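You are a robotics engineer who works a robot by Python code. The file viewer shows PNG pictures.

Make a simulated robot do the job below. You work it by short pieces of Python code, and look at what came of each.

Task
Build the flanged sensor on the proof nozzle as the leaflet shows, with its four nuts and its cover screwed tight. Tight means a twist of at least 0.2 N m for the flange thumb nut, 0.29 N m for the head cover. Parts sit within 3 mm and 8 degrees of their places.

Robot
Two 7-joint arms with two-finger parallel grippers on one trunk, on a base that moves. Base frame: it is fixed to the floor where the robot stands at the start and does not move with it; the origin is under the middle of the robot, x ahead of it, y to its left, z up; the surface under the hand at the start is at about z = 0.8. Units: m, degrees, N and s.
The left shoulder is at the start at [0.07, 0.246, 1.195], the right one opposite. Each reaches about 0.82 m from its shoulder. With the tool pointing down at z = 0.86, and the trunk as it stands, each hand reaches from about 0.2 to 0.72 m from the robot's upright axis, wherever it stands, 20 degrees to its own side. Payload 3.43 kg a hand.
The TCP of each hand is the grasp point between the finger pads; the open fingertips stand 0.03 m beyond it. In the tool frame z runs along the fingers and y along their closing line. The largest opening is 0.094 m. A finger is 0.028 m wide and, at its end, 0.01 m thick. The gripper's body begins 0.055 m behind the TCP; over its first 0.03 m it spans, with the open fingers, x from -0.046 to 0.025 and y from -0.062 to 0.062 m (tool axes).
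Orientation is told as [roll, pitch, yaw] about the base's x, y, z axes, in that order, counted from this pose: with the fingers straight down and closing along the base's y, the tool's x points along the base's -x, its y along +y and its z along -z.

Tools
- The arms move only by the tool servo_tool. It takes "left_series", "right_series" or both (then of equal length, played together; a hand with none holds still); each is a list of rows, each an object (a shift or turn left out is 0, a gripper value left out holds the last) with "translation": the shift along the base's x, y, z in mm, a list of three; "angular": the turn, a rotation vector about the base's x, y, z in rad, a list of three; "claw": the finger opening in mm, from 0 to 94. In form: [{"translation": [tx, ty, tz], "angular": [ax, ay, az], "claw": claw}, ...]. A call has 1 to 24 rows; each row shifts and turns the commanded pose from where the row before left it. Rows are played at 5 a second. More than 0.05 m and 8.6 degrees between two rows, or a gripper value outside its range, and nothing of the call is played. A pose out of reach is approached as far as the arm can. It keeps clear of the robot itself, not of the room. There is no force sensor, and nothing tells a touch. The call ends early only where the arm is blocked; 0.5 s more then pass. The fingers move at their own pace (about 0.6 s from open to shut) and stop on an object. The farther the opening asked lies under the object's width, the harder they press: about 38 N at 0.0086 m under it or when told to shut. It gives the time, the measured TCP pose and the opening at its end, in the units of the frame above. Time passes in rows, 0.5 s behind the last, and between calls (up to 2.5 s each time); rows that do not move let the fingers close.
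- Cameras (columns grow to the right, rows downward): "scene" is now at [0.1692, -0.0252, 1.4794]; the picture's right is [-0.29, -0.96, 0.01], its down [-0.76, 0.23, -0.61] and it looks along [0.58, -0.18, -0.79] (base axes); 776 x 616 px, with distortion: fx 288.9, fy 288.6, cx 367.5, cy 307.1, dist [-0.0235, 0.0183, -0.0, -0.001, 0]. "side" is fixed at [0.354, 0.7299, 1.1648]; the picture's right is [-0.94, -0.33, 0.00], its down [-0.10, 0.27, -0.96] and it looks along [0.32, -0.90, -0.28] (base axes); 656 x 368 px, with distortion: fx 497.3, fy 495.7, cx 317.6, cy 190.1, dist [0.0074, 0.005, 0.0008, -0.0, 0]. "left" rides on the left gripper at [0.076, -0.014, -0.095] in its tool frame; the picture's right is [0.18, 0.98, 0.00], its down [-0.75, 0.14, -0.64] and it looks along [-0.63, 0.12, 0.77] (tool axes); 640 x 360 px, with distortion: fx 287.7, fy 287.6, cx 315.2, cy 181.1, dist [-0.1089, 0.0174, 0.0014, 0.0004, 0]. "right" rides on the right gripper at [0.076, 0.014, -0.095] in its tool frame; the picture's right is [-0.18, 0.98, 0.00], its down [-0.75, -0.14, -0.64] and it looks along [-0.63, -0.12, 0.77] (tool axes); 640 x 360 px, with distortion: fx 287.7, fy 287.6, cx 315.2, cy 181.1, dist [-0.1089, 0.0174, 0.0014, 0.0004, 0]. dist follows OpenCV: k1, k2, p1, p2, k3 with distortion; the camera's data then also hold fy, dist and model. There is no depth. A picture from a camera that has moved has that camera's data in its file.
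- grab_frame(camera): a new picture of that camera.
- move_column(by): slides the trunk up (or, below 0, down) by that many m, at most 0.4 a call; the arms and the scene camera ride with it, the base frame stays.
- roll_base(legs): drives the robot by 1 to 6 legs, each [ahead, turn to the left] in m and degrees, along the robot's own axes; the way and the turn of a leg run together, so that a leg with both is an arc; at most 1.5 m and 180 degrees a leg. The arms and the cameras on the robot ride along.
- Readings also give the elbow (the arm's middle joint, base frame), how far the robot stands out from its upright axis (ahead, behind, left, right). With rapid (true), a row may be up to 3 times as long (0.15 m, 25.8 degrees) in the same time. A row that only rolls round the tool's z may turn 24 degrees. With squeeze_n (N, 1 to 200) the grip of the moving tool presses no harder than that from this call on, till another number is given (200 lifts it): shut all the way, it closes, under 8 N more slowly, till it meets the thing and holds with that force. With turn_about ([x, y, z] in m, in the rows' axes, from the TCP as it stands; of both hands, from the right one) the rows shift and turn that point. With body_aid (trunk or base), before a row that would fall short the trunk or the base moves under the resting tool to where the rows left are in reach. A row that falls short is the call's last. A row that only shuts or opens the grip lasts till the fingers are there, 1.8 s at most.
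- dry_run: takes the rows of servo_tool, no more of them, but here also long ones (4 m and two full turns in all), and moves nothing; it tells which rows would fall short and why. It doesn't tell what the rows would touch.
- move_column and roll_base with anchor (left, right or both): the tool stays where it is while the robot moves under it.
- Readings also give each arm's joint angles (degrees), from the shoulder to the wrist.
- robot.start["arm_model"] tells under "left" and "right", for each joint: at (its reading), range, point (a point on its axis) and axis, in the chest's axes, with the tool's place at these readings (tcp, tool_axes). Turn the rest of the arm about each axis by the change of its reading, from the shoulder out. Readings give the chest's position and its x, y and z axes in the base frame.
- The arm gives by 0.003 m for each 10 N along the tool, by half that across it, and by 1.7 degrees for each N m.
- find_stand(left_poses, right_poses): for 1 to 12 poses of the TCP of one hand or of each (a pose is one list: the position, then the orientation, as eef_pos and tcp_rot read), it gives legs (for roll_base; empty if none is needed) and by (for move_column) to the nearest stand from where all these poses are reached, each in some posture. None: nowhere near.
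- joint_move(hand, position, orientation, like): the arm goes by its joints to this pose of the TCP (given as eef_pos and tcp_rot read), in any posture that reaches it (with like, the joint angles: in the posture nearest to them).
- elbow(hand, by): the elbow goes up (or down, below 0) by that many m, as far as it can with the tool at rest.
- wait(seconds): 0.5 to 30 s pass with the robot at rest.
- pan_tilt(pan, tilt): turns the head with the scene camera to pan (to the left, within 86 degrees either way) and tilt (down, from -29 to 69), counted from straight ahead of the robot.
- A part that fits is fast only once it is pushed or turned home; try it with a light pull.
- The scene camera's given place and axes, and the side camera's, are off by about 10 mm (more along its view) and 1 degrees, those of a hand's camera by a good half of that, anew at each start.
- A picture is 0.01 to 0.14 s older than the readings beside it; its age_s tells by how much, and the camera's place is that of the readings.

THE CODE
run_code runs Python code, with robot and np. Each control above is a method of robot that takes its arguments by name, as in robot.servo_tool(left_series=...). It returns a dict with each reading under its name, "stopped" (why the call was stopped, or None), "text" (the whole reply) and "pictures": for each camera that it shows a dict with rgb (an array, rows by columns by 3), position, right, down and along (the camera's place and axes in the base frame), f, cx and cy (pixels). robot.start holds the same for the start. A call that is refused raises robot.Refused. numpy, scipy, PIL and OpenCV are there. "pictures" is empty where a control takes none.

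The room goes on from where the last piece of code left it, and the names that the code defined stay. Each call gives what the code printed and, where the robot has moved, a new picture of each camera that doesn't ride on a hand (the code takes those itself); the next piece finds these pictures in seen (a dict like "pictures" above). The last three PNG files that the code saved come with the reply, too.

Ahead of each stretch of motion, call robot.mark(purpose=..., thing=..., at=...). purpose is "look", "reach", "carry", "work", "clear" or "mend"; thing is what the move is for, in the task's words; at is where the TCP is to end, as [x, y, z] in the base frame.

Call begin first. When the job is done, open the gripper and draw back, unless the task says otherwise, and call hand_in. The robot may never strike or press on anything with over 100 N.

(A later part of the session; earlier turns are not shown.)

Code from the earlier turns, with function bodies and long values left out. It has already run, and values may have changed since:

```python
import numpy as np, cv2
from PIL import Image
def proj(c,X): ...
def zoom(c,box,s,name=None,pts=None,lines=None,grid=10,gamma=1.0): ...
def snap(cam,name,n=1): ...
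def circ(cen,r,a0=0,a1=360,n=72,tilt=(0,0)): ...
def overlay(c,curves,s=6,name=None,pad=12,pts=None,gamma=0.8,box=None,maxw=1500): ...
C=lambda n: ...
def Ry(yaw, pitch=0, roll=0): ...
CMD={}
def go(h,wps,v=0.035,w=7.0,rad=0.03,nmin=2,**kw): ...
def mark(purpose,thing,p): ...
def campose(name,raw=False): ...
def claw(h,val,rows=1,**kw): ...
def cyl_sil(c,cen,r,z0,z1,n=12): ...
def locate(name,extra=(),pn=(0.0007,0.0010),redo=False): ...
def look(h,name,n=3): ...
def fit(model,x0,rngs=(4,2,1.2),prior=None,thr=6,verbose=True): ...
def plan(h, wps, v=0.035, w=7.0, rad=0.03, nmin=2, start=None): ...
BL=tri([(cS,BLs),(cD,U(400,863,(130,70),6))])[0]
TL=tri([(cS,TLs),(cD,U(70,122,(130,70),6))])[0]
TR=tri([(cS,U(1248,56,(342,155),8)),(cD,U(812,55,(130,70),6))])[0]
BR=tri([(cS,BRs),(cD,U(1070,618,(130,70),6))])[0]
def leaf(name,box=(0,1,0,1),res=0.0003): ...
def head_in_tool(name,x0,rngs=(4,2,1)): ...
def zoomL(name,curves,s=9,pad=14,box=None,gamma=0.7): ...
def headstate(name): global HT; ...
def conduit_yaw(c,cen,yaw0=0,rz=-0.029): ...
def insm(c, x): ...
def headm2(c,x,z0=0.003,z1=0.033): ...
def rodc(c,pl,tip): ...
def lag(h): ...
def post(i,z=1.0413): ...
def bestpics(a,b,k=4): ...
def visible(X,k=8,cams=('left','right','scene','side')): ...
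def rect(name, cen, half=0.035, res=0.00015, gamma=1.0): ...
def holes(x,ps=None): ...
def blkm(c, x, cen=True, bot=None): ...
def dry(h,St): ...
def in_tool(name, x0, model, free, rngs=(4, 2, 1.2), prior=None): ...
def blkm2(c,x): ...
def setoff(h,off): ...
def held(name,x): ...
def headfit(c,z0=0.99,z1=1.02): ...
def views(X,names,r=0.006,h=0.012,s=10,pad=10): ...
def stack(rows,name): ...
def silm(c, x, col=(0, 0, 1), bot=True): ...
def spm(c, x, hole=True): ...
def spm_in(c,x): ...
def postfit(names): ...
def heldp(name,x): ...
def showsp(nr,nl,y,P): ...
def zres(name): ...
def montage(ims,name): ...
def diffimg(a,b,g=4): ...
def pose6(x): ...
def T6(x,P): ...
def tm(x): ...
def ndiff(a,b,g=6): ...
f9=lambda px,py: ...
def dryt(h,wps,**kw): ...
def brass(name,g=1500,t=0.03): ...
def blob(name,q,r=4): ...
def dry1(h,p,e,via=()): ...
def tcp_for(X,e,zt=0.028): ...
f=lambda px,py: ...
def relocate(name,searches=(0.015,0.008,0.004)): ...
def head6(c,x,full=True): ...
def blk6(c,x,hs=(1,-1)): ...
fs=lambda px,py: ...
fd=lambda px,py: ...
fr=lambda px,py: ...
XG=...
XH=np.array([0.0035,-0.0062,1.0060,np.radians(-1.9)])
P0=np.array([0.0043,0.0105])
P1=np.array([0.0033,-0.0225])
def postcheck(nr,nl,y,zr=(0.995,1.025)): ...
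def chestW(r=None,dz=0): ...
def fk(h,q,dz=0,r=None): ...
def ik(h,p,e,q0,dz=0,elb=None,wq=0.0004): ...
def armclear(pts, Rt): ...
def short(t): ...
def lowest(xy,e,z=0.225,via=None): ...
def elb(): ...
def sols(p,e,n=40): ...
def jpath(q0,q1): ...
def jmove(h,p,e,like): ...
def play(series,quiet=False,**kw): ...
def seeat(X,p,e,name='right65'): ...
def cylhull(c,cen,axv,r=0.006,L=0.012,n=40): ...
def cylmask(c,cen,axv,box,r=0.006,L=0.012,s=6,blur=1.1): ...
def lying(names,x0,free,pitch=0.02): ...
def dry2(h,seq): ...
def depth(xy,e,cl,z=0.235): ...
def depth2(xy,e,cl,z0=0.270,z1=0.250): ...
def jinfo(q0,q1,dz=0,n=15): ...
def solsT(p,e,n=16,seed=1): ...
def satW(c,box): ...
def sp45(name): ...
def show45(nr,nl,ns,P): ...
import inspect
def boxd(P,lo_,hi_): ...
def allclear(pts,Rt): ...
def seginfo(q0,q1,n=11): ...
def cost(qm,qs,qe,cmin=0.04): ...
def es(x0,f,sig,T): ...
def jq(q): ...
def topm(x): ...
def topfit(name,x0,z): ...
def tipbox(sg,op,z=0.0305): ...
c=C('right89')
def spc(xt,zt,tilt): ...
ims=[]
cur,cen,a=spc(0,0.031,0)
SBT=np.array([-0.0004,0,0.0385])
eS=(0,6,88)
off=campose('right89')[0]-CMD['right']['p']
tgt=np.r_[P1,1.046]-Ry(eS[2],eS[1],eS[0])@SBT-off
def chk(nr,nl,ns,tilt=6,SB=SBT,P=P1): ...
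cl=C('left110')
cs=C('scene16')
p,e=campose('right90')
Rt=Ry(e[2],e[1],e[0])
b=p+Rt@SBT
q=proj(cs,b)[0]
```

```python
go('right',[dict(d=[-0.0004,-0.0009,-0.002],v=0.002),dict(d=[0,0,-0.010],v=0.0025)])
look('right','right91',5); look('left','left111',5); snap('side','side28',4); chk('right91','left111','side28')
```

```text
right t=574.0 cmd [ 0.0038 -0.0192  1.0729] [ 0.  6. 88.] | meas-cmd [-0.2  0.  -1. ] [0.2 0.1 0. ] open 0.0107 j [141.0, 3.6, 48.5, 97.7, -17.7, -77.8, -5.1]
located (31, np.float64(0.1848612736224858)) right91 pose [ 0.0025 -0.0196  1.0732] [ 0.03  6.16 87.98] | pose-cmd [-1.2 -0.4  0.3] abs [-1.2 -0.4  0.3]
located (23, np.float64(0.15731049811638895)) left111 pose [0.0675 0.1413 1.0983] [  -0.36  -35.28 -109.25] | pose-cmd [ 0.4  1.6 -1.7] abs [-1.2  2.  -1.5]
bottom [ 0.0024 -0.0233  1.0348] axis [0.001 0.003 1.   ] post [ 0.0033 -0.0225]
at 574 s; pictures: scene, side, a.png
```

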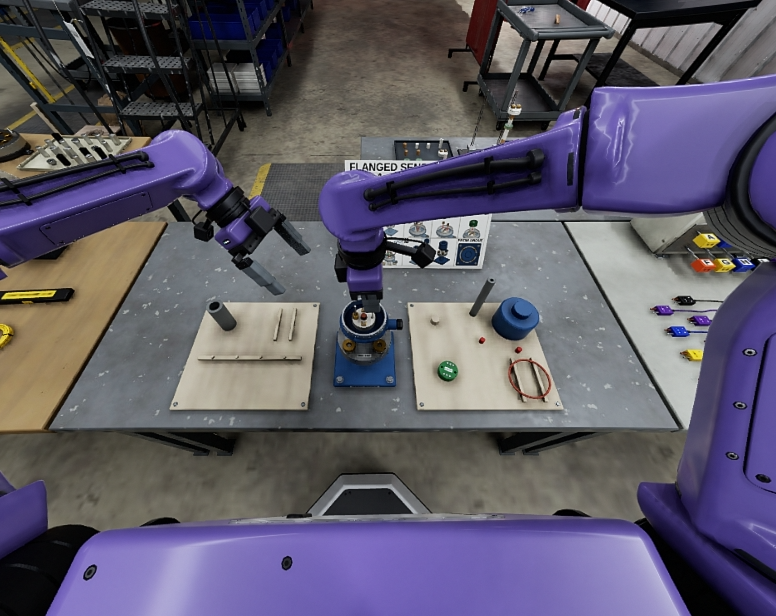

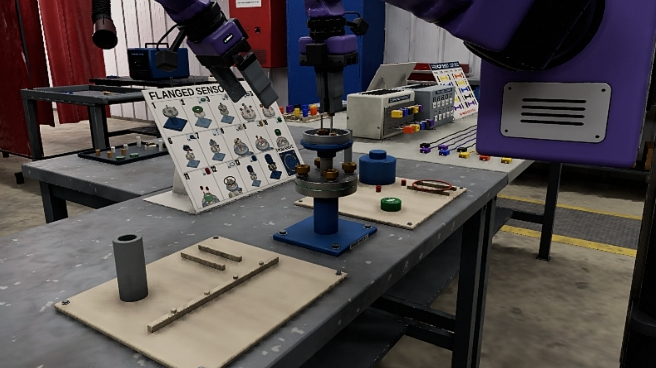

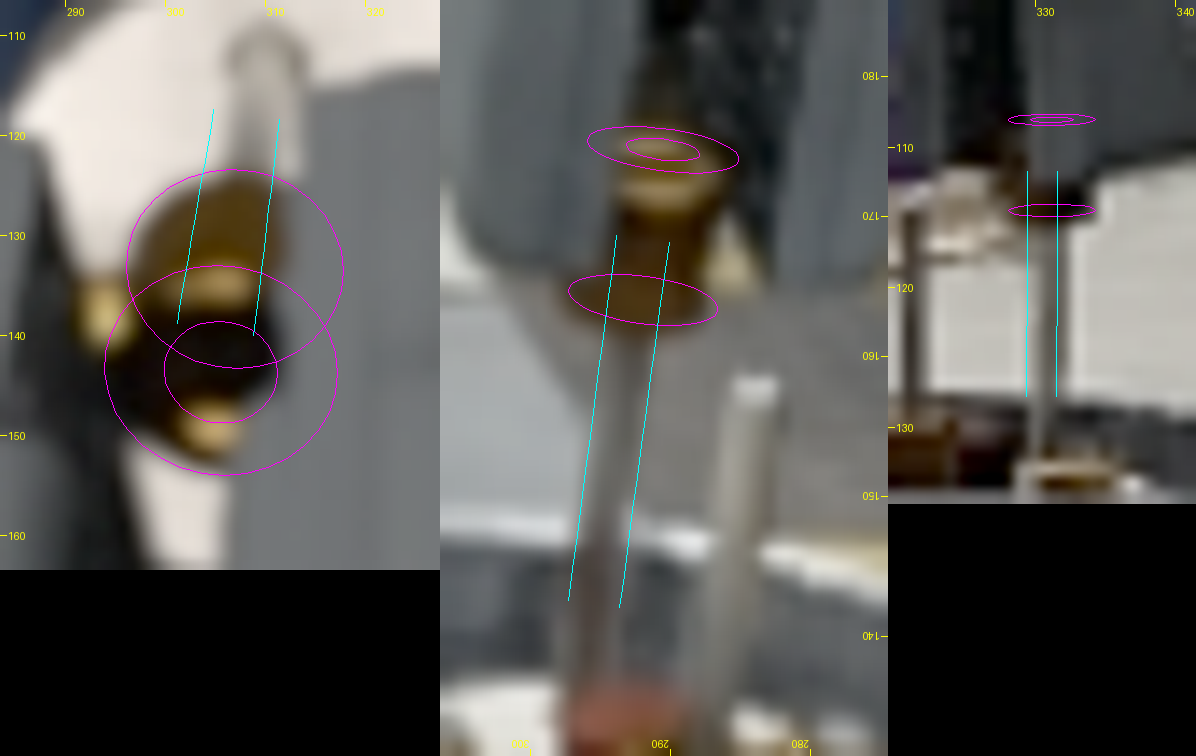

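```python
go('right',[dict(d=[0.0003,0.0002,-0.022],v=0.006)])
mark('clear','spacer',CMD['right']['p']+[0,0,0.04])
claw('right',18,rows=2)
look('left','left112',4); look('right','right92',4)
cl=C('left112'); cur=[circ([P[0],P[1],z],0.00575) for P in(P0,P1) for z in(1.0005,1.0128)]
montage([overlay(C('right92'),cur,7,pad=25,gamma=0.7),zoomL('left112',cur,s=12,pad=25)],'a.png')
```

```text
right t=575.8 cmd [ 0.0041 -0.019   1.0509] [ 0.  6. 88.] | meas-cmd [-1.2 -0.8  0.7] [0.2 0.1 0. ] open 0.0107 j [139.1, 2.4, 47.3, 98.2, -19.9, -74.4, -5.5]
right t=576.5 cmd [ 0.0041 -0.019   1.0509] [ 0.  6. 88.] | meas-cmd [-1.1 -1.   0.7] [0.2 0.3 0. ] open 0.0176 j [139.1, 2.4, 47.2, 98.1, -19.8, -74.6, -5.5]
located (22, np.float64(0.15410741061473937)) left112 pose [0.0675 0.1412 1.0984] [  -0.35  -35.27 -109.25] | pose-cmd [ 0.4  1.6 -1.6] abs [-1.2  2.  -1.4]
located (26, np.float64(0.17331141311445752)) right92 pose [ 0.0036 -0.0199  1.051 ] [ 0.18  6.18 88.06] | pose-cmd [-0.5 -0.9  0.1] abs [-0.5 -0.9  0.1]
at 577 s; pictures: scene, side, a.png
```

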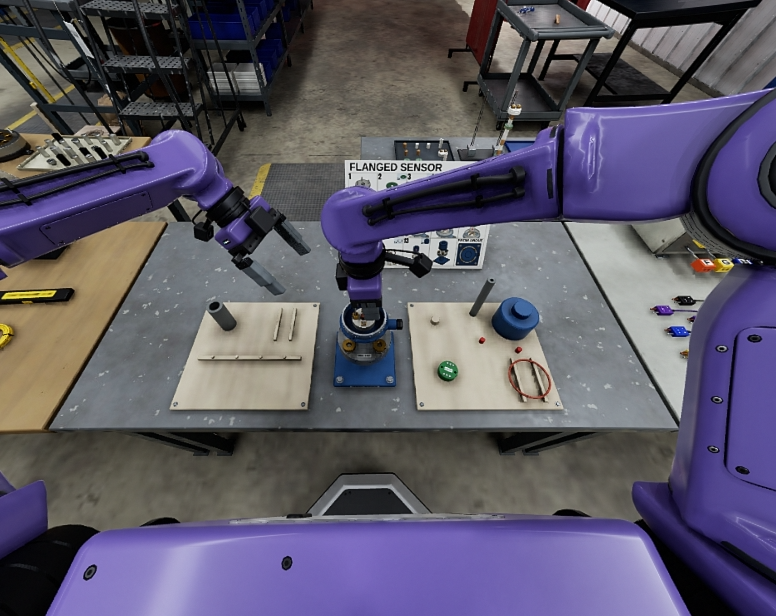

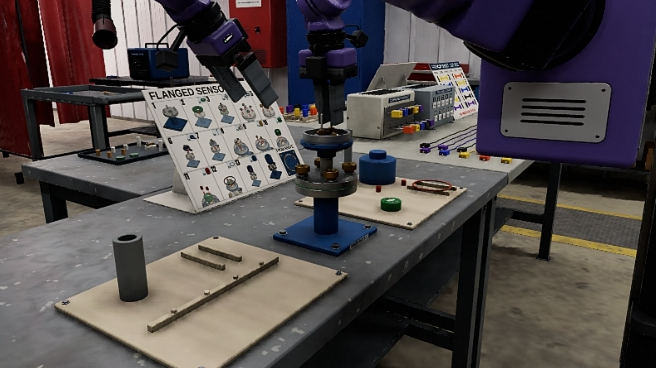

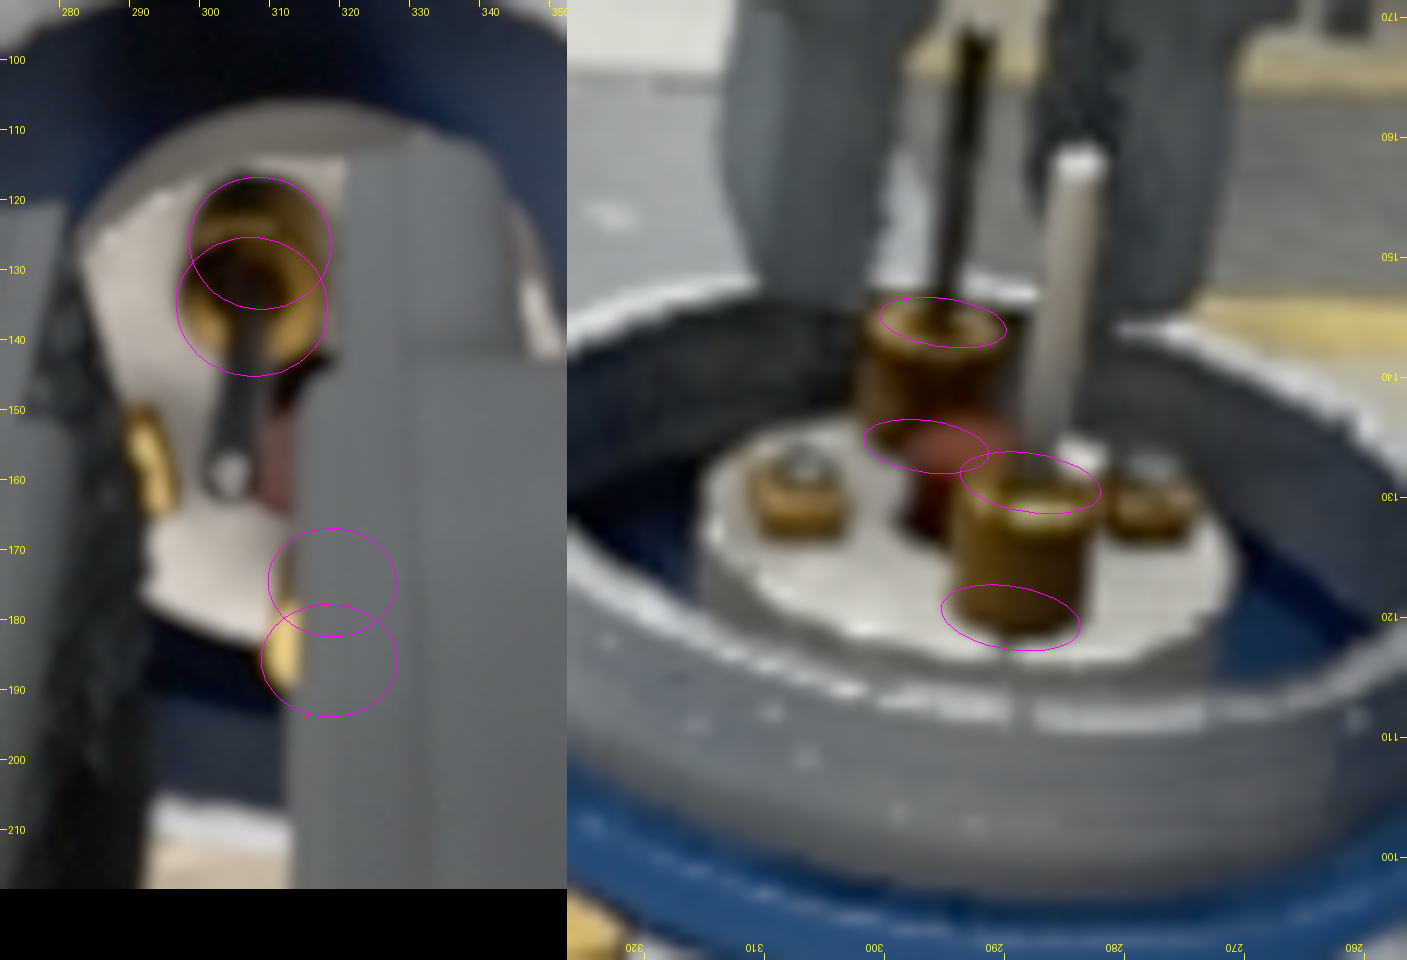

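```python
cen=lambda a,b: TL+a*(BR-BL+TR-TL)/2+b*(BL-TL+BR-TR)/2
for ab in((0.9,0.55),(0.1,0.85),(0.3,0.85),(0.5,0.85),(0.7,0.85),(0.9,0.85)): print(ab,visible(cen(*ab),3))
print(bestpics)
```

```text
(0.9, 0.55) [(1.12, 'right13', [27.0, 124.0]), (2.13, 'right81', [89.0, 159.0]), (2.14, 'right80', [90.0, 155.0])]
(0.1, 0.85) [(1.36, 'left24', [597.0, 170.0]), (1.36, 'left25', [598.0, 171.0]), (1.37, 'left32', [39.0, 167.0])]
(0.3, 0.85) [(1.37, 'left17', [584.0, 183.0]), (1.38, 'left16', [578.0, 178.0]), (1.39, 'left37', [575.0, 177.0])]
(0.5, 0.85) [(1.35, 'right15', [176.0, 210.0]), (1.36, 'right14', [177.0, 211.0]), (1.41, 'right13', [185.0, 196.0])]
(0.7, 0.85) [(1.21, 'right14', [145.0, 158.0]), (1.21, 'right15', [143.0, 157.0]), (1.28, 'right13', [155.0, 144.0])]
(0.9, 0.85) [(1.12, 'right15', [101.0, 84.0]), (1.13, 'right14', [103.0, 86.0]), (1.2, 'right13', [117.0, 75.0])]
<function bestpics at 0x7f31c8378540>
at 577 s; pictures: none, as the robot has not moved
```

```python
snap('scene','scene17',6)
a=Image.fromarray(leaf('right13',(0.58,1.0,0.38,1.0),0.0002)); b=Image.fromarray(leaf('right14',(0.38,1.0,0.68,1.0),0.0002)); c_=Image.fromarray(leaf('left24',(0.0,0.42,0.68,1.0),0.0002))
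print(a.size,b.size,c_.size)
a.save('a.png'); stack([[b],[c_]],'b.png')
```

```text
(864, 925) (1276, 478) (864, 478)
at 577 s; pictures: a.png, b.png
```

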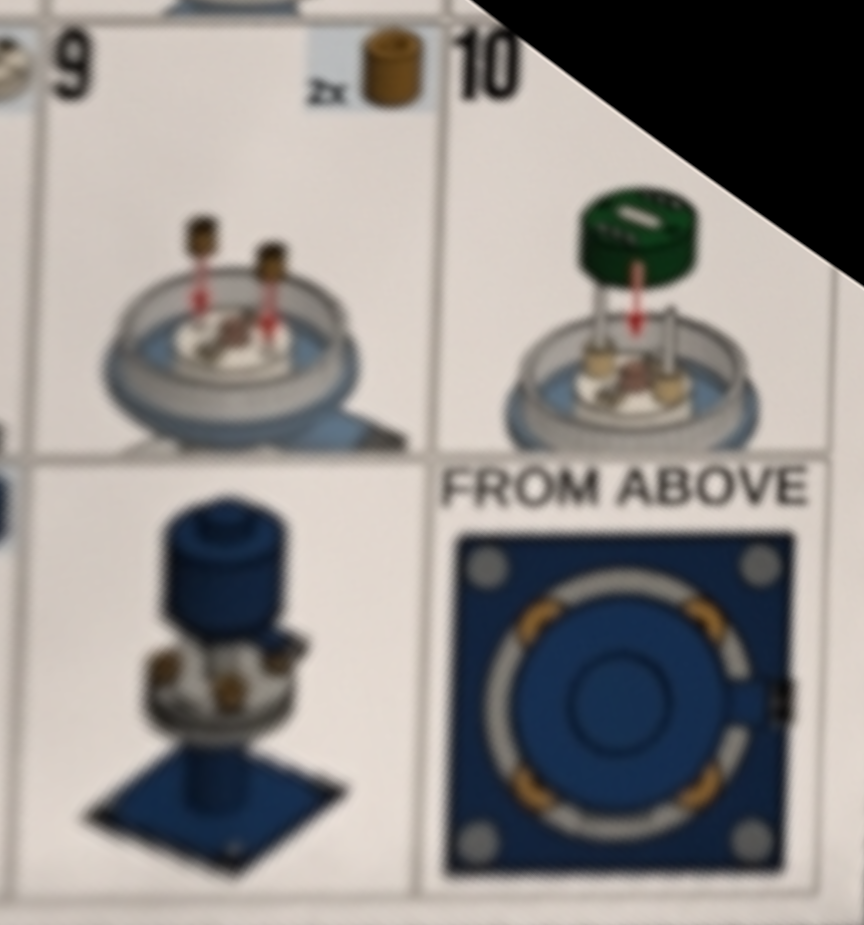

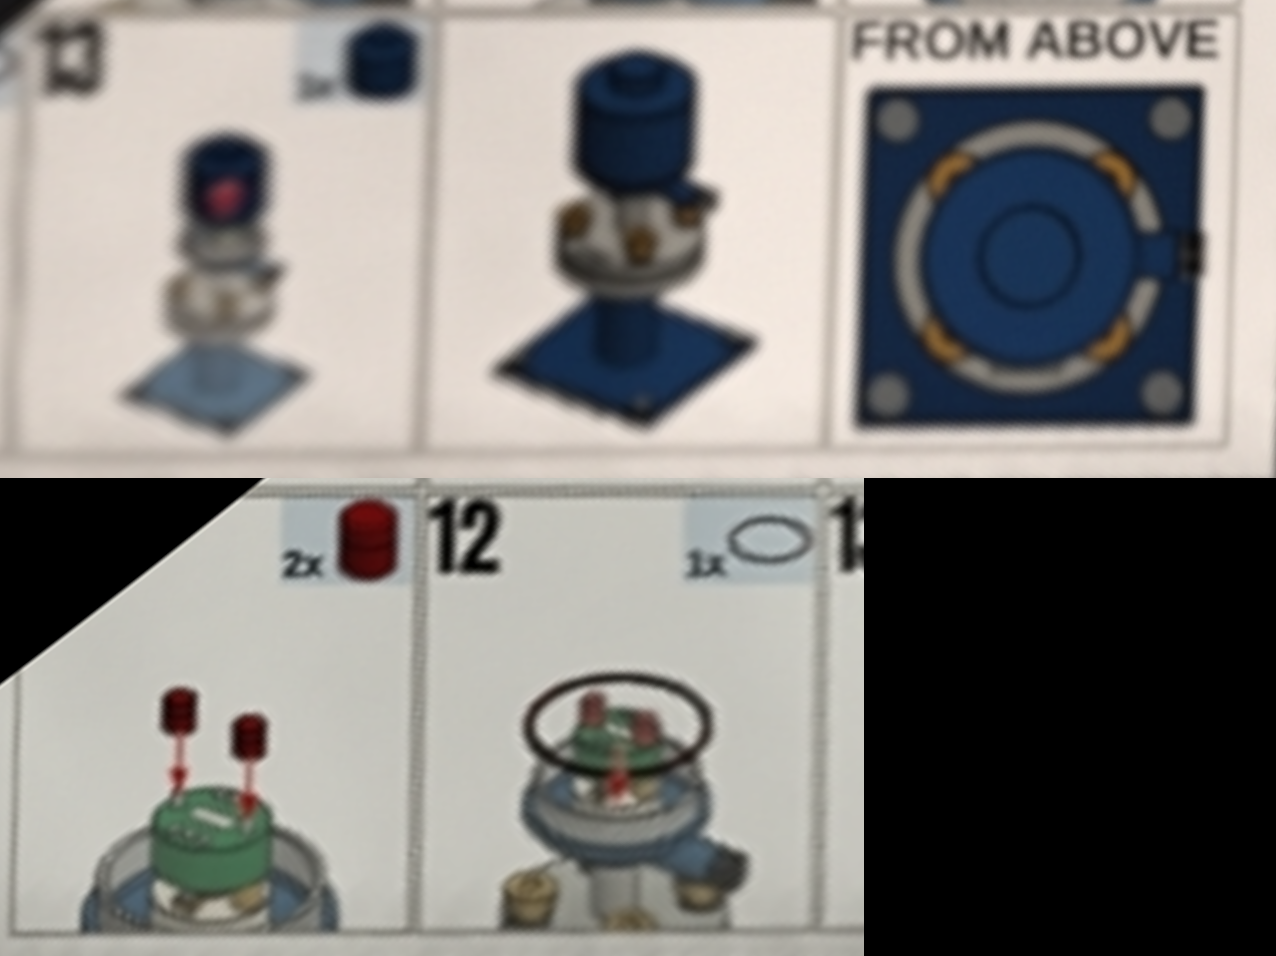

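```python
print(XG); vs=visible(np.array(XG[:3]),12); print(vs)
ims=[rect(n,np.array(XG[:3]),0.03,0.00012,0.7) for n in ('right74',vs[0][1],vs[3][1])]
montage(ims,'a.png')
print(visible(cen(0.89,0.57),8),visible(cen(0.1,0.9),8))
ims=[Image.fromarray(leaf('right13',(0.82,0.97,0.47,0.62),0.0001)),Image.fromarray(leaf('left24',(0.04,0.17,0.84,0.97),0.0001))]
montage(ims,'b.png')
```

```text
[-0.0396 -0.2065  0.8263 -0.4406  0.0225  0.0062  0.0023]
[(0.38, 'right58', [274.0, 44.0]), (0.39, 'right56', [272.0, 41.0]), (0.39, 'right57', [272.0, 43.0]), (0.55, 'right43', [299.0, 122.0]), (0.55, 'right44', [299.0, 122.0]), (0.55, 'right45', [299.0, 122.0]), (0.55, 'right55', [295.0, 49.0]), (0.64, 'right23', [207.0, 233.0]), (0.7, 'right22', [217.0, 204.0]), (0.7, 'right72', [219.0, 234.0]), (0.72, 'right73', [225.0, 224.0]), (0.73, 'right46', [307.0, 82.0])]
[(1.07, 'right14', [14.0, 141.0]), (1.12, 'right13', [37.0, 124.0]), (2.12, 'right81', [91.0, 156.0]), (2.13, 'right80', [91.0, 151.0]), (2.14, 'right79', [91.0, 144.0]), (2.15, 'right78', [91.0, 142.0]), (2.25, 'right82', [102.0, 116.0]), (2.35, 'left100', [510.0, 167.0])] [(1.34, 'left16', [622.0, 103.0]), (1.35, 'left37', [618.0, 103.0]), (1.36, 'left24', [584.0, 162.0]), (1.37, 'left25', [584.0, 162.0]), (1.38, 'left32', [52.0, 158.0]), (1.38, 'left33', [52.0, 158.0]), (1.39, 'left23', [576.0, 157.0]), (1.39, 'left31', [57.0, 154.0])]
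at 577 s; pictures: a.png, b.png
```

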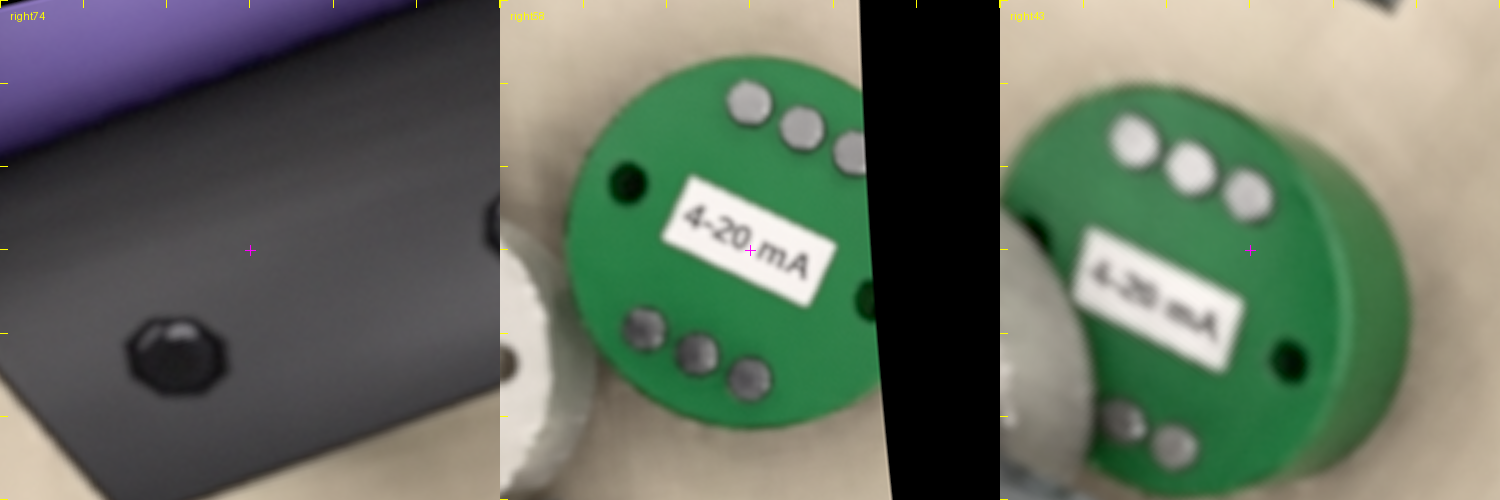

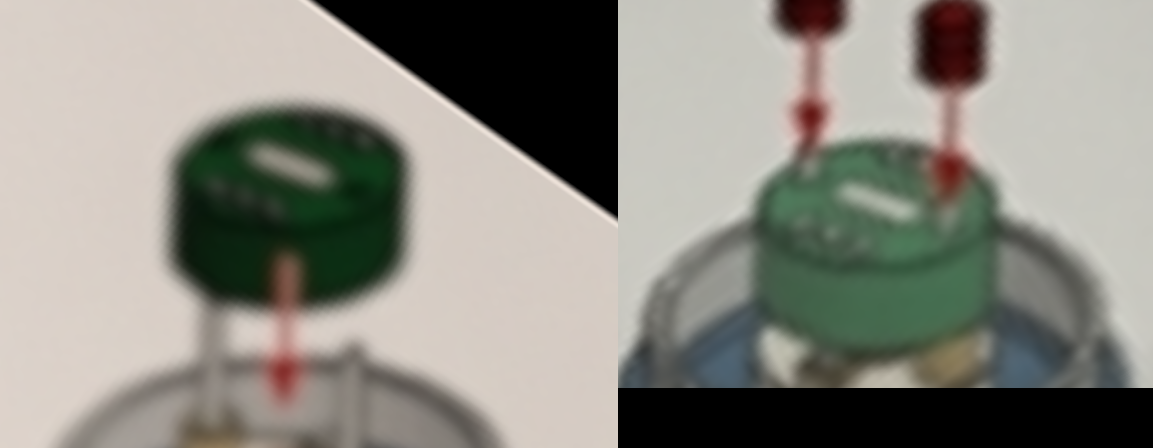

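```python
mark('clear','spacer',[0.004,-0.02,1.085])
p0=CMD['right']['p'].copy()
St=plan('right',[dict(p=[p0[0],p0[1],1.092],v=0.014,rad=0.012),dict(p=[-0.035,-0.19,1.07],e=(0,0,70),claw=60,rad=0.07),dict(p=[XG[0],XG[1],0.882],e=(0,0,64.8),claw=60)])
k=int(np.argmax(St[:,2]>1.085)); print(len(St),k)
mark('reach','transmitter',[XG[0],XG[1],0.845])
play({'right':St})
look('right','right93',4); look('left','left113',4)
c=C('right93'); xg=fit(lambda x:blkm(c,np.r_[x[:2],XG[2],x[2],XG[4:]],False),[XG[0],XG[1],XG[3]],rngs=(4,2,1)); print(xg,np.degrees(xg[2]))
XG3=np.r_[xg[:2],XG[2],xg[2],XG[4:]]
cur=[circ([P[0],P[1],z],0.00575) for P in(P0,P1) for z in(1.0005,1.0128)]
montage([overlay(c,[m[1] for m in blkm(c,XG3,False)],6,pad=25),zoomL('left113',cur+[circ(XH[:3],0.0439)],s=8,pad=10)],'a.png')
```

```text
15 3
right t=580.0 cmd [-0.0396 -0.2065  0.882 ] [ 0.   0.  64.8] | meas-cmd [-0.5 -0.2  1.6] [0.2 0.1 0. ] open 0.0601 j [133.4, 20.3, 18.0, 122.5, -58.3, -34.0, 5.6]
located (8, np.float64(0.15886669952333227)) right93 pose [-0.0405 -0.2073  0.8835] [ 0.15  0.16 64.85] | pose-cmd [-0.9 -0.8  1.5] abs [-0.9 -0.8  1.5]
located (21, np.float64(0.12342809642085491)) left113 pose [0.0676 0.1413 1.0986] [  -0.32  -35.26 -109.25] | pose-cmd [ 0.6  1.7 -1.4] abs [-1.   2.1 -1.2]
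fit n [46, 16, 16] med|r| 0.20
[-0.0394 -0.2069 -0.4411] -25.274798236231682
at 580 s; pictures: scene, side, a.png
```

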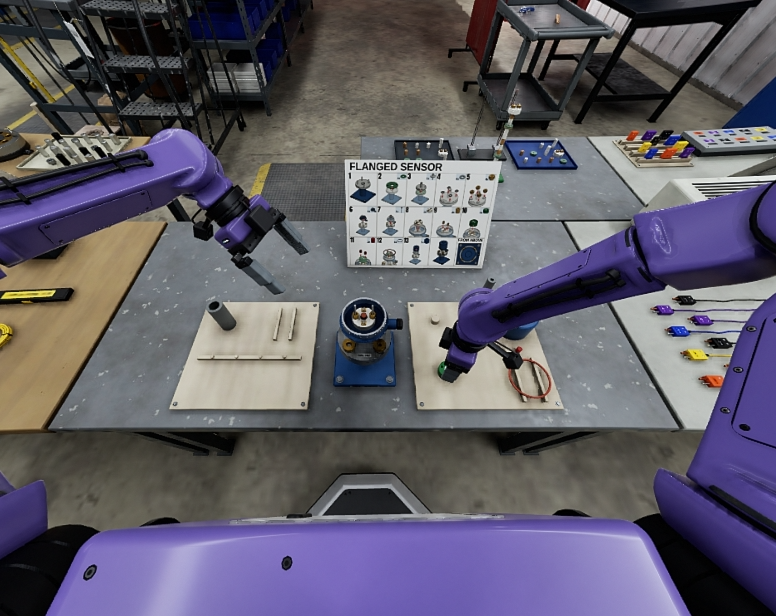

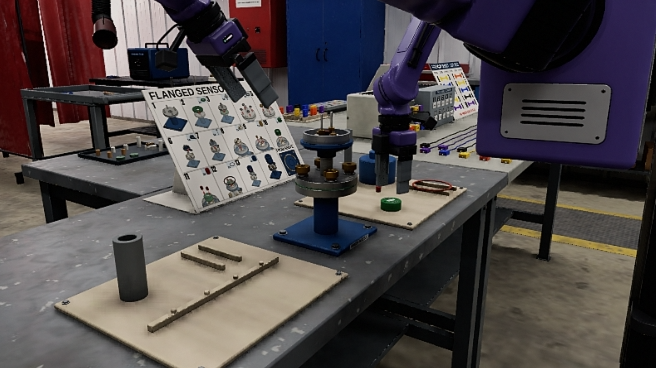

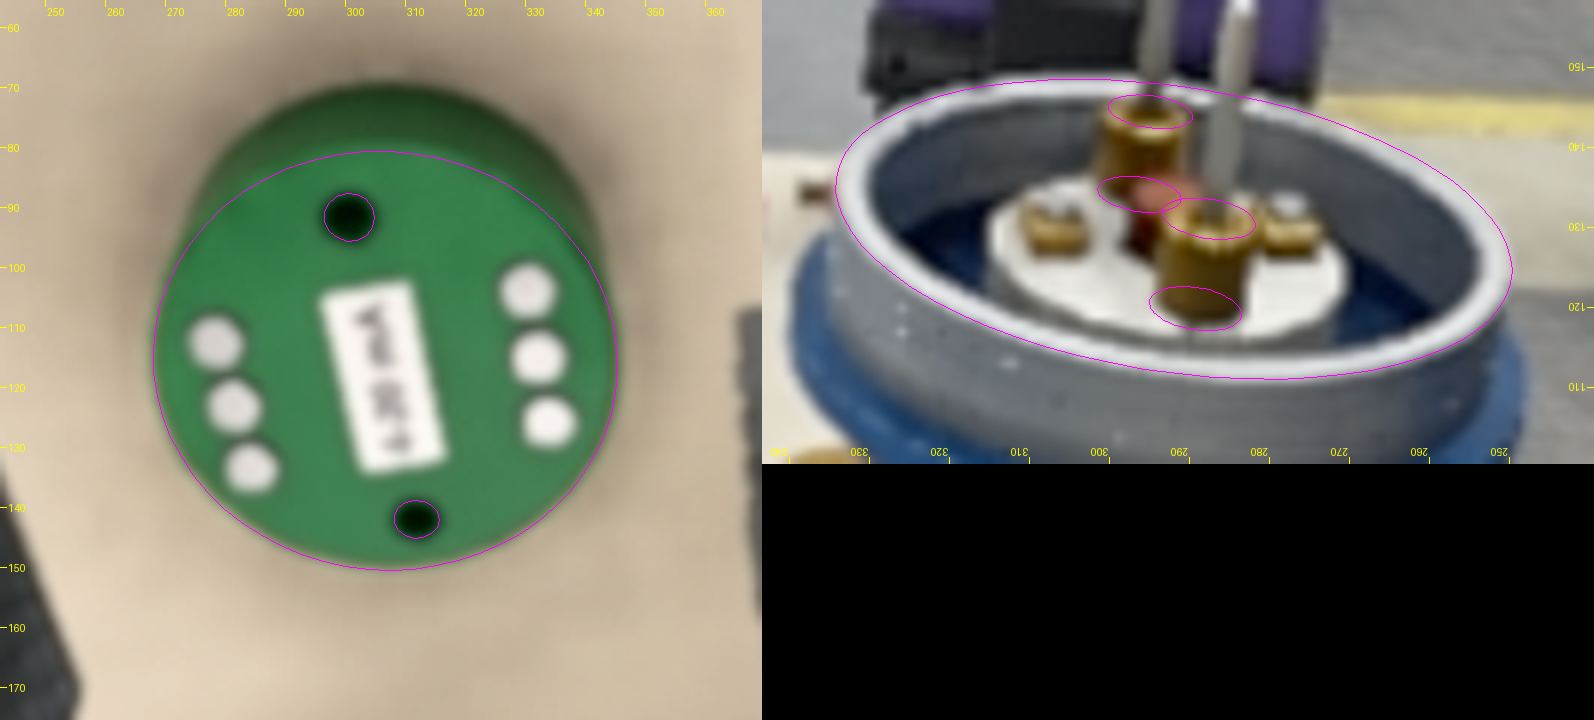

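```python
go('right',[dict(p=[-0.0386,-0.2062,0.842],yaw=64.7,claw=54)],v=0.012)
look('right','right94',3); c=C('right94')
xg=fit(lambda x:blkm(c,np.r_[x[:2],XG[2],x[2],XG[4:]],False),[XG3[0],XG3[1],XG3[3]],rngs=(4,2,1)); print(xg,np.degrees(xg[2]))
d=xg[:2]-campose('right94')[0][:2]; print(d*1e3)
if np.abs(d).max()>0.0015: raise RuntimeError('off')
claw('right',0,rows=4,squeeze_n=25)
look('right','right95',3); c=C('right95'); xg=fit(lambda x:blkm(c,np.r_[x[:2],XG[2],x[2],XG[4:]],False),xg,rngs=(4,2,1)); print(xg,np.degrees(xg[2]))
overlay(c,[m[1] for m in blkm(c,np.r_[xg[:2],XG[2],xg[2],XG[4:]],False)],6,pad=25).save('a.png')
```

```text
right t=581.7 cmd [-0.0386 -0.2062  0.842 ] [ 0.   0.  64.7] | meas-cmd [-0.3  0.5  0.8] [0.3 0.1 0. ] open 0.0539 j [126.6, 15.5, 16.1, 118.5, -62.8, -27.3, 7.6]
located (8, np.float64(0.20025066155431143)) right94 pose [-0.0392 -0.2073  0.8423] [ 0.21  0.23 64.7 ] | pose-cmd [-0.6 -1.1  0.3] abs [-0.6 -1.1  0.3]
fit n [38, 16, 16] med|r| 0.31
[-0.0395 -0.207  -0.4408] -25.257236577151573
[-0.2522  0.2983]
right t=583.1 cmd [-0.0386 -0.2062  0.842 ] [ 0.   0.  64.7] | meas-cmd [-0.8  0.5  0.4] [ 0.6  0.1 -0.1] open 0.0449 j [126.4, 16.1, 16.3, 118.4, -62.4, -27.7, 6.8]
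located (7, np.float64(0.2153819345857255)) right95 pose [-0.0395 -0.2074  0.8421] [ 0.61  0.09 64.74] | pose-cmd [-0.9 -1.2  0.1] abs [-0.9 -1.2  0.1]
fit n [25, 16, 16] med|r| 0.29
[-0.0395 -0.2068 -0.4442] -25.451137560408934
at 583 s; pictures: scene, side, a.png
```

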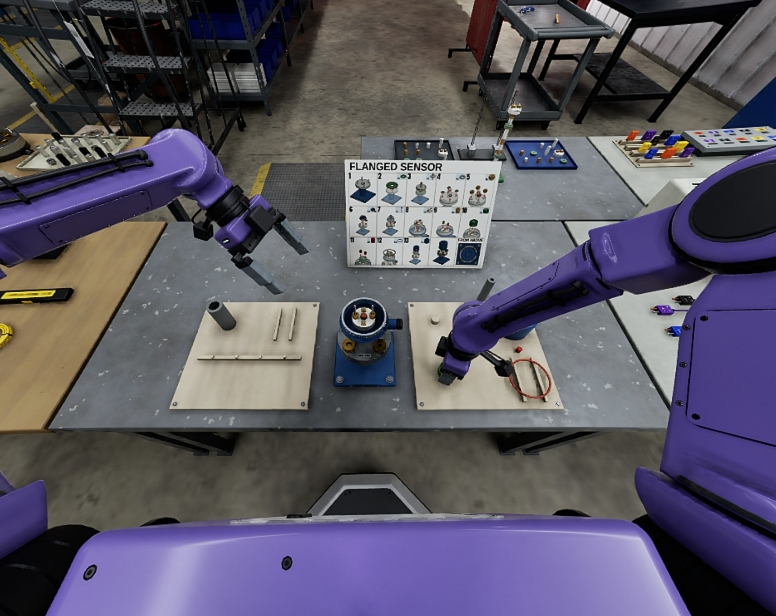

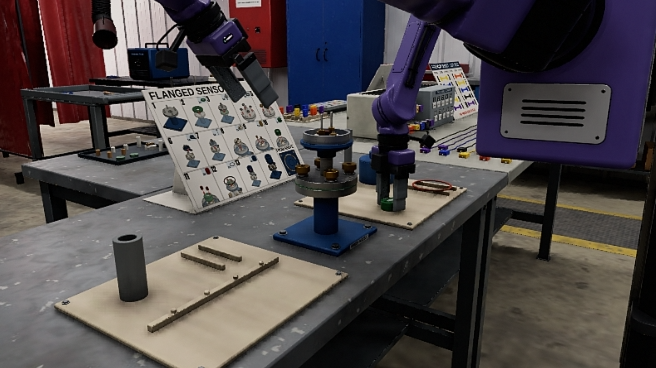

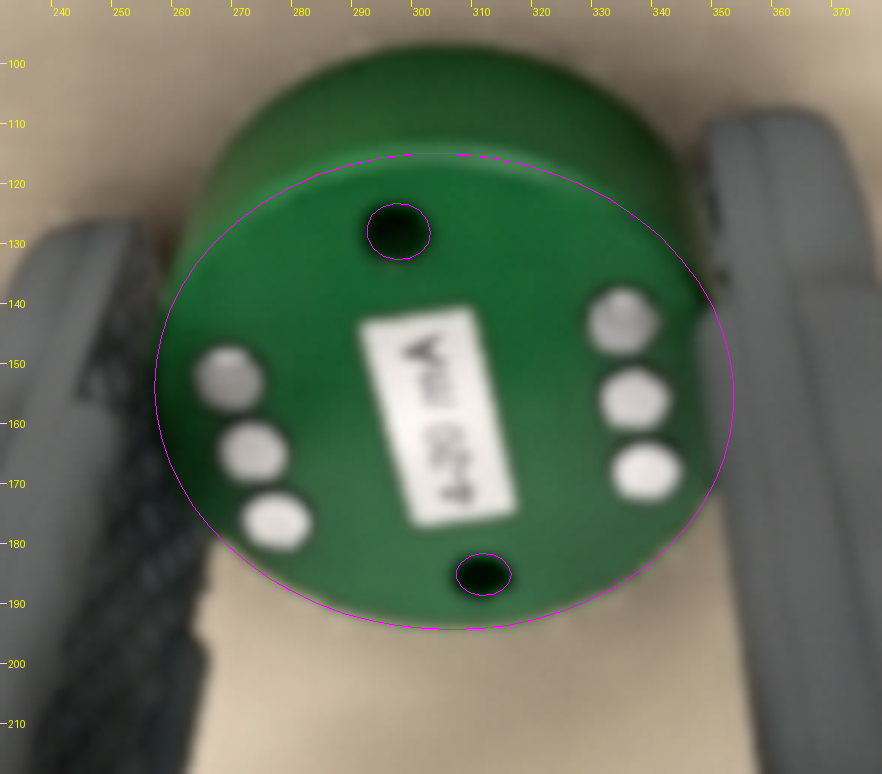

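```python
xi,cw=in_tool('right95',np.r_[0,0,-0.0158,0,XG[4:]],lambda c,x:blkm(c,x,False),[0,1,3]); print(xi,np.degrees(xi[3]))
tg=np.array([0.0035+0.0005,-0.006+0.0003,1.082])-np.r_[xi[:2],0]
mark('carry','transmitter',[0.004,-0.006,1.048])
p0=CMD['right']['p'].copy()
go('right',[dict(p=p0+[0,0,0.05],v=0.018),dict(p=[-0.03,-0.17,1.09],yaw=80,rad=0.08),dict(p=tg+[0,0,0.018],yaw=88.6,rad=0.015),dict(p=tg,v=0.01)])
look('right','right96',4); look('left','left114',4)
xi,cw=in_tool('right96',xi,lambda c,x:blkm(c,x,False),[0,1,3]); print(xi,np.degrees(xi[3]))
y=held('right96',xi); print(y,np.degrees(y[3])); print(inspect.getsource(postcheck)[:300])
def tcheck(nr,nl,y,P0=P0,P1=P1):
    c=C(nr); cl=C(nl); h0,h1=holes(y); print('holes',h0.round(4),h1.round(4))
    i1=overlay(c,[circ(XH[:3],0.0439)]+[m[1] for m in blkm(c,y,False)]+[(k,(0,255,255)) for k in cyl_sil(c,P1,0.002,1.013,1.04)+[circ(np.r_[P1,1.0125],0.00575)]],5.5)
    i2=zoomL(nl,[circ(XH[:3],0.0439),circ(y[:3],y[4]),circ(y[:3]-[0,0,0.0197],y[4]),circ(h0,0.0023),circ(h1,0.0023)]+[(k,(0,255,255)) for P in(P0,P1) for k in cyl_sil(cl,P,0.002,1.013,1.04)],s=8)
    montage([i1,i2],'a.png')
tcheck('right96','left114',y)
```

```text
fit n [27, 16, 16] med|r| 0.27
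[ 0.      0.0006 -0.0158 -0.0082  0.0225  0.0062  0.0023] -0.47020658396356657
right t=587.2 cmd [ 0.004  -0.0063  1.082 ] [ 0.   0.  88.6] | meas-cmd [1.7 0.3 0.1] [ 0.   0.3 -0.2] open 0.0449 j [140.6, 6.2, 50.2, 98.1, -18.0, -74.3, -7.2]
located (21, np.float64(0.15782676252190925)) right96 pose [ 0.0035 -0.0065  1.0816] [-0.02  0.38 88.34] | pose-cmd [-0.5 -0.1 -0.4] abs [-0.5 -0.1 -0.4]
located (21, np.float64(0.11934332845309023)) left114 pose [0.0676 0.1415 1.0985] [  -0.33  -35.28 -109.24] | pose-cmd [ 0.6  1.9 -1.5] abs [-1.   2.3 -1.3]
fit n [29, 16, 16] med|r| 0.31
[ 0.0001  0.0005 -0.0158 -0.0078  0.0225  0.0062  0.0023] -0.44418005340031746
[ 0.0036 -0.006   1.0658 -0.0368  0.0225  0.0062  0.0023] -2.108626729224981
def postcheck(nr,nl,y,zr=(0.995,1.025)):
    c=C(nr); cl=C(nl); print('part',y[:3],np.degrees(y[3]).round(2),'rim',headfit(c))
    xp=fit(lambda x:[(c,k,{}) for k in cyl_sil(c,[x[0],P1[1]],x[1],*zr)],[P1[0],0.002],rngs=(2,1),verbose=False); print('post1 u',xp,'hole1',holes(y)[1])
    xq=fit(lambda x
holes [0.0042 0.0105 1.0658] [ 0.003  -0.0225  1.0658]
at 587 s; pictures: scene, side, a.png
```

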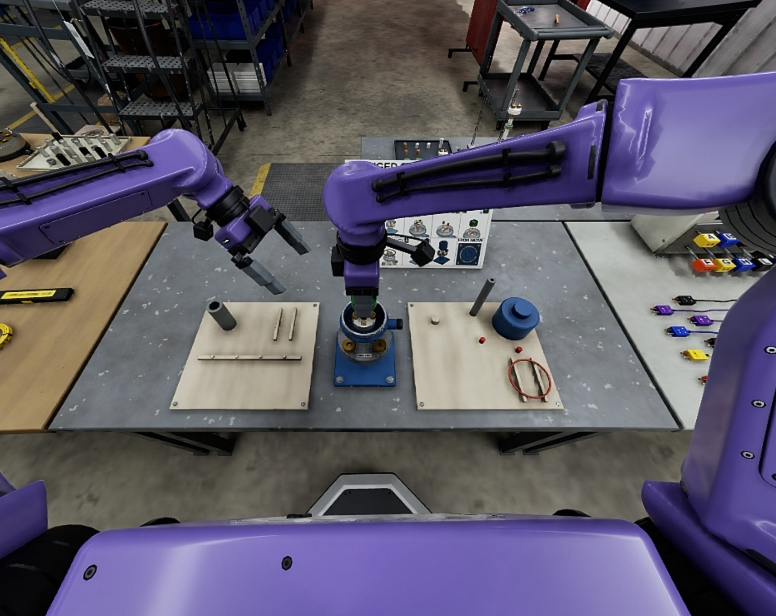

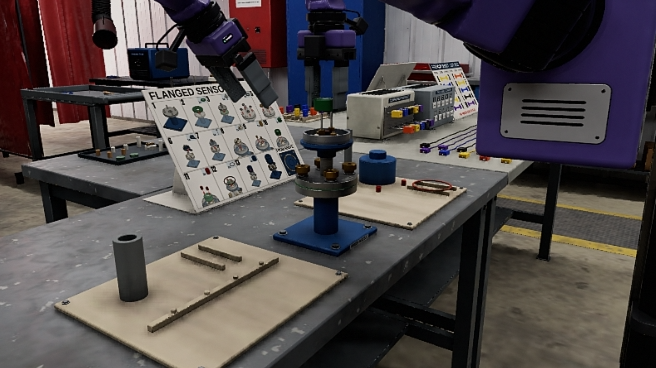

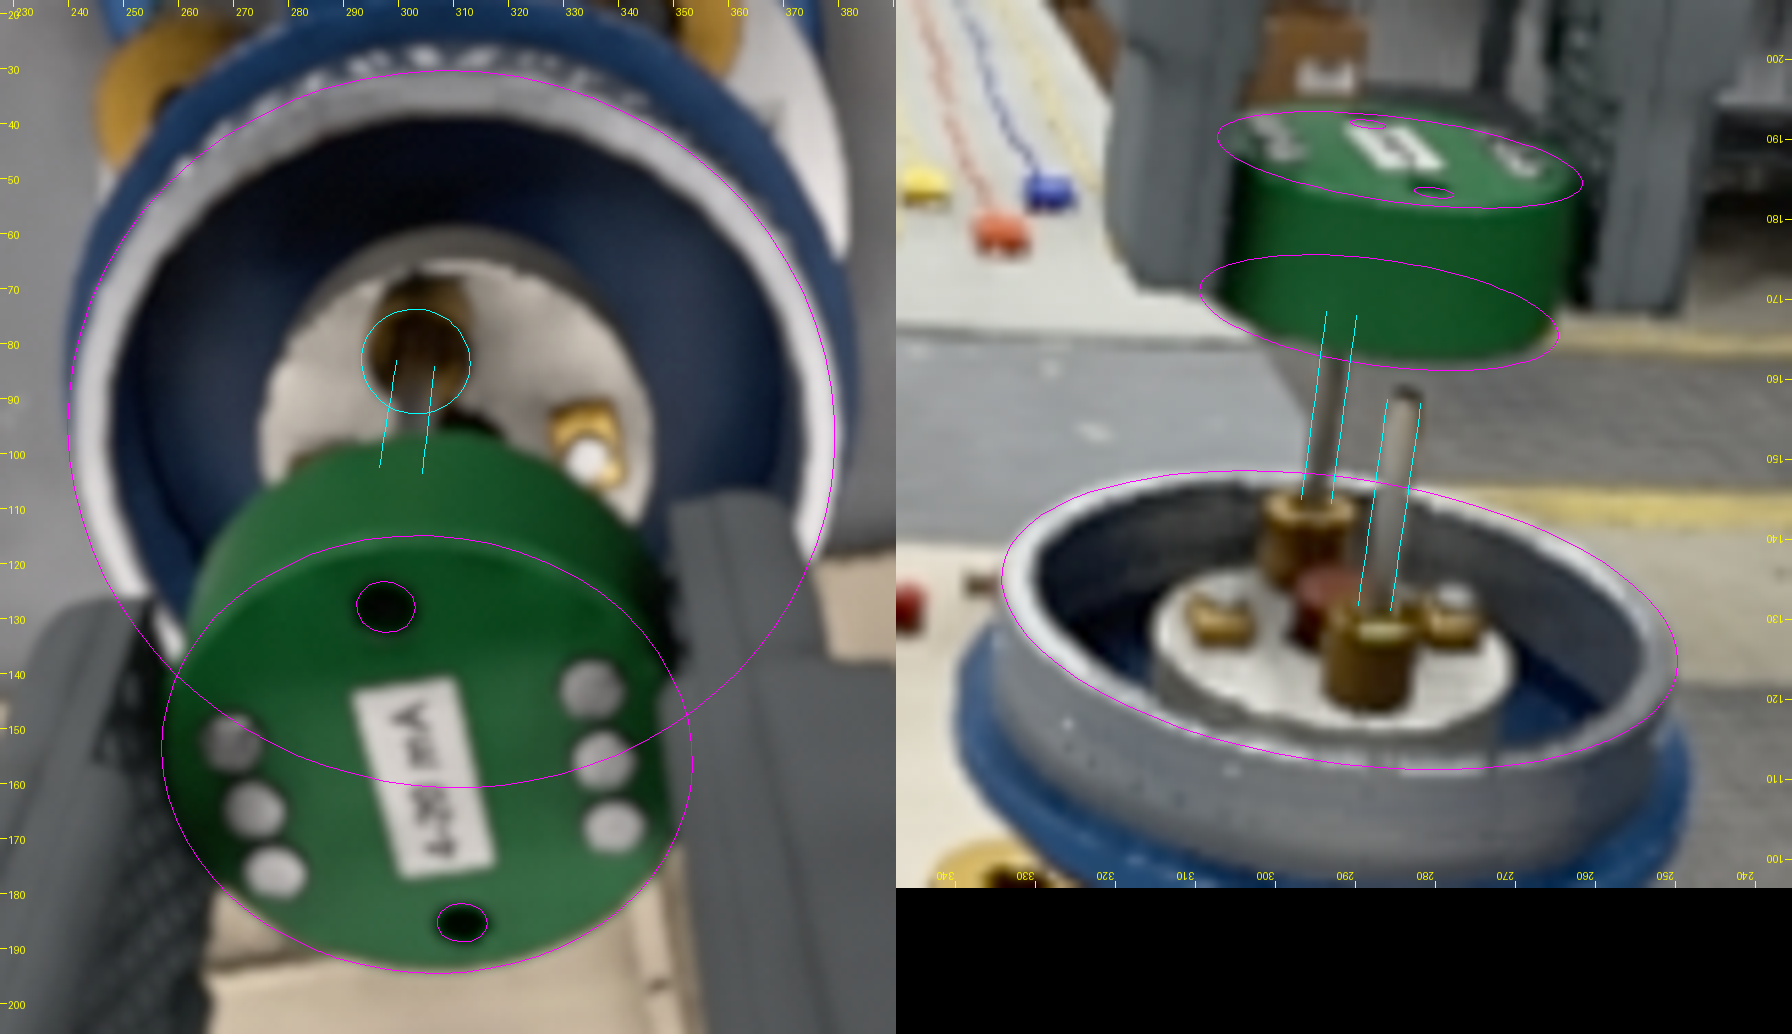

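```python
go('right',[dict(d=[-0.0001,0,-0.0125],yaw=88.8,v=0.0025)])
look('right','right97',4); look('left','left115',4)
xi2,cw=in_tool('right97',xi,lambda c,x:blkm(c,x,False),[0,1,3]); print(xi2,np.degrees(xi2[3]))
y=held('right97',xi2); print(y,np.degrees(y[3])); tcheck('right97','left115',y)
```

```text
right t=589.0 cmd [ 0.0039 -0.0063  1.0695] [ 0.   0.  88.8] | meas-cmd [-0.4  0.6  0.4] [ 0.2 -0.2  0.1] open 0.0449 j [139.6, 6.2, 49.7, 98.9, -19.5, -72.0, -8.1]
located (20, np.float64(0.14231461207256305)) right97 pose [ 0.003  -0.007   1.0703] [ 0.13 -0.1  88.84] | pose-cmd [-0.8 -0.7  0.8] abs [-0.8 -0.7  0.8]
located (23, np.float64(0.1438772191914991)) left115 pose [0.0677 0.1414 1.0985] [  -0.34  -35.28 -109.25] | pose-cmd [ 0.7  1.8 -1.5] abs [-0.9  2.2 -1.3]
fit n [29, 16, 16] med|r| 0.30
[ 0.0001  0.0006 -0.0158 -0.008   0.0225  0.0062  0.0023] -0.45707518754563625
[ 0.0031 -0.0064  1.0545 -0.0282  0.0225  0.0062  0.0023] -1.613823791734769
holes [0.0035 0.0101 1.0545] [ 0.0026 -0.0229  1.0545]
at 589 s; pictures: scene, side, a.png
```

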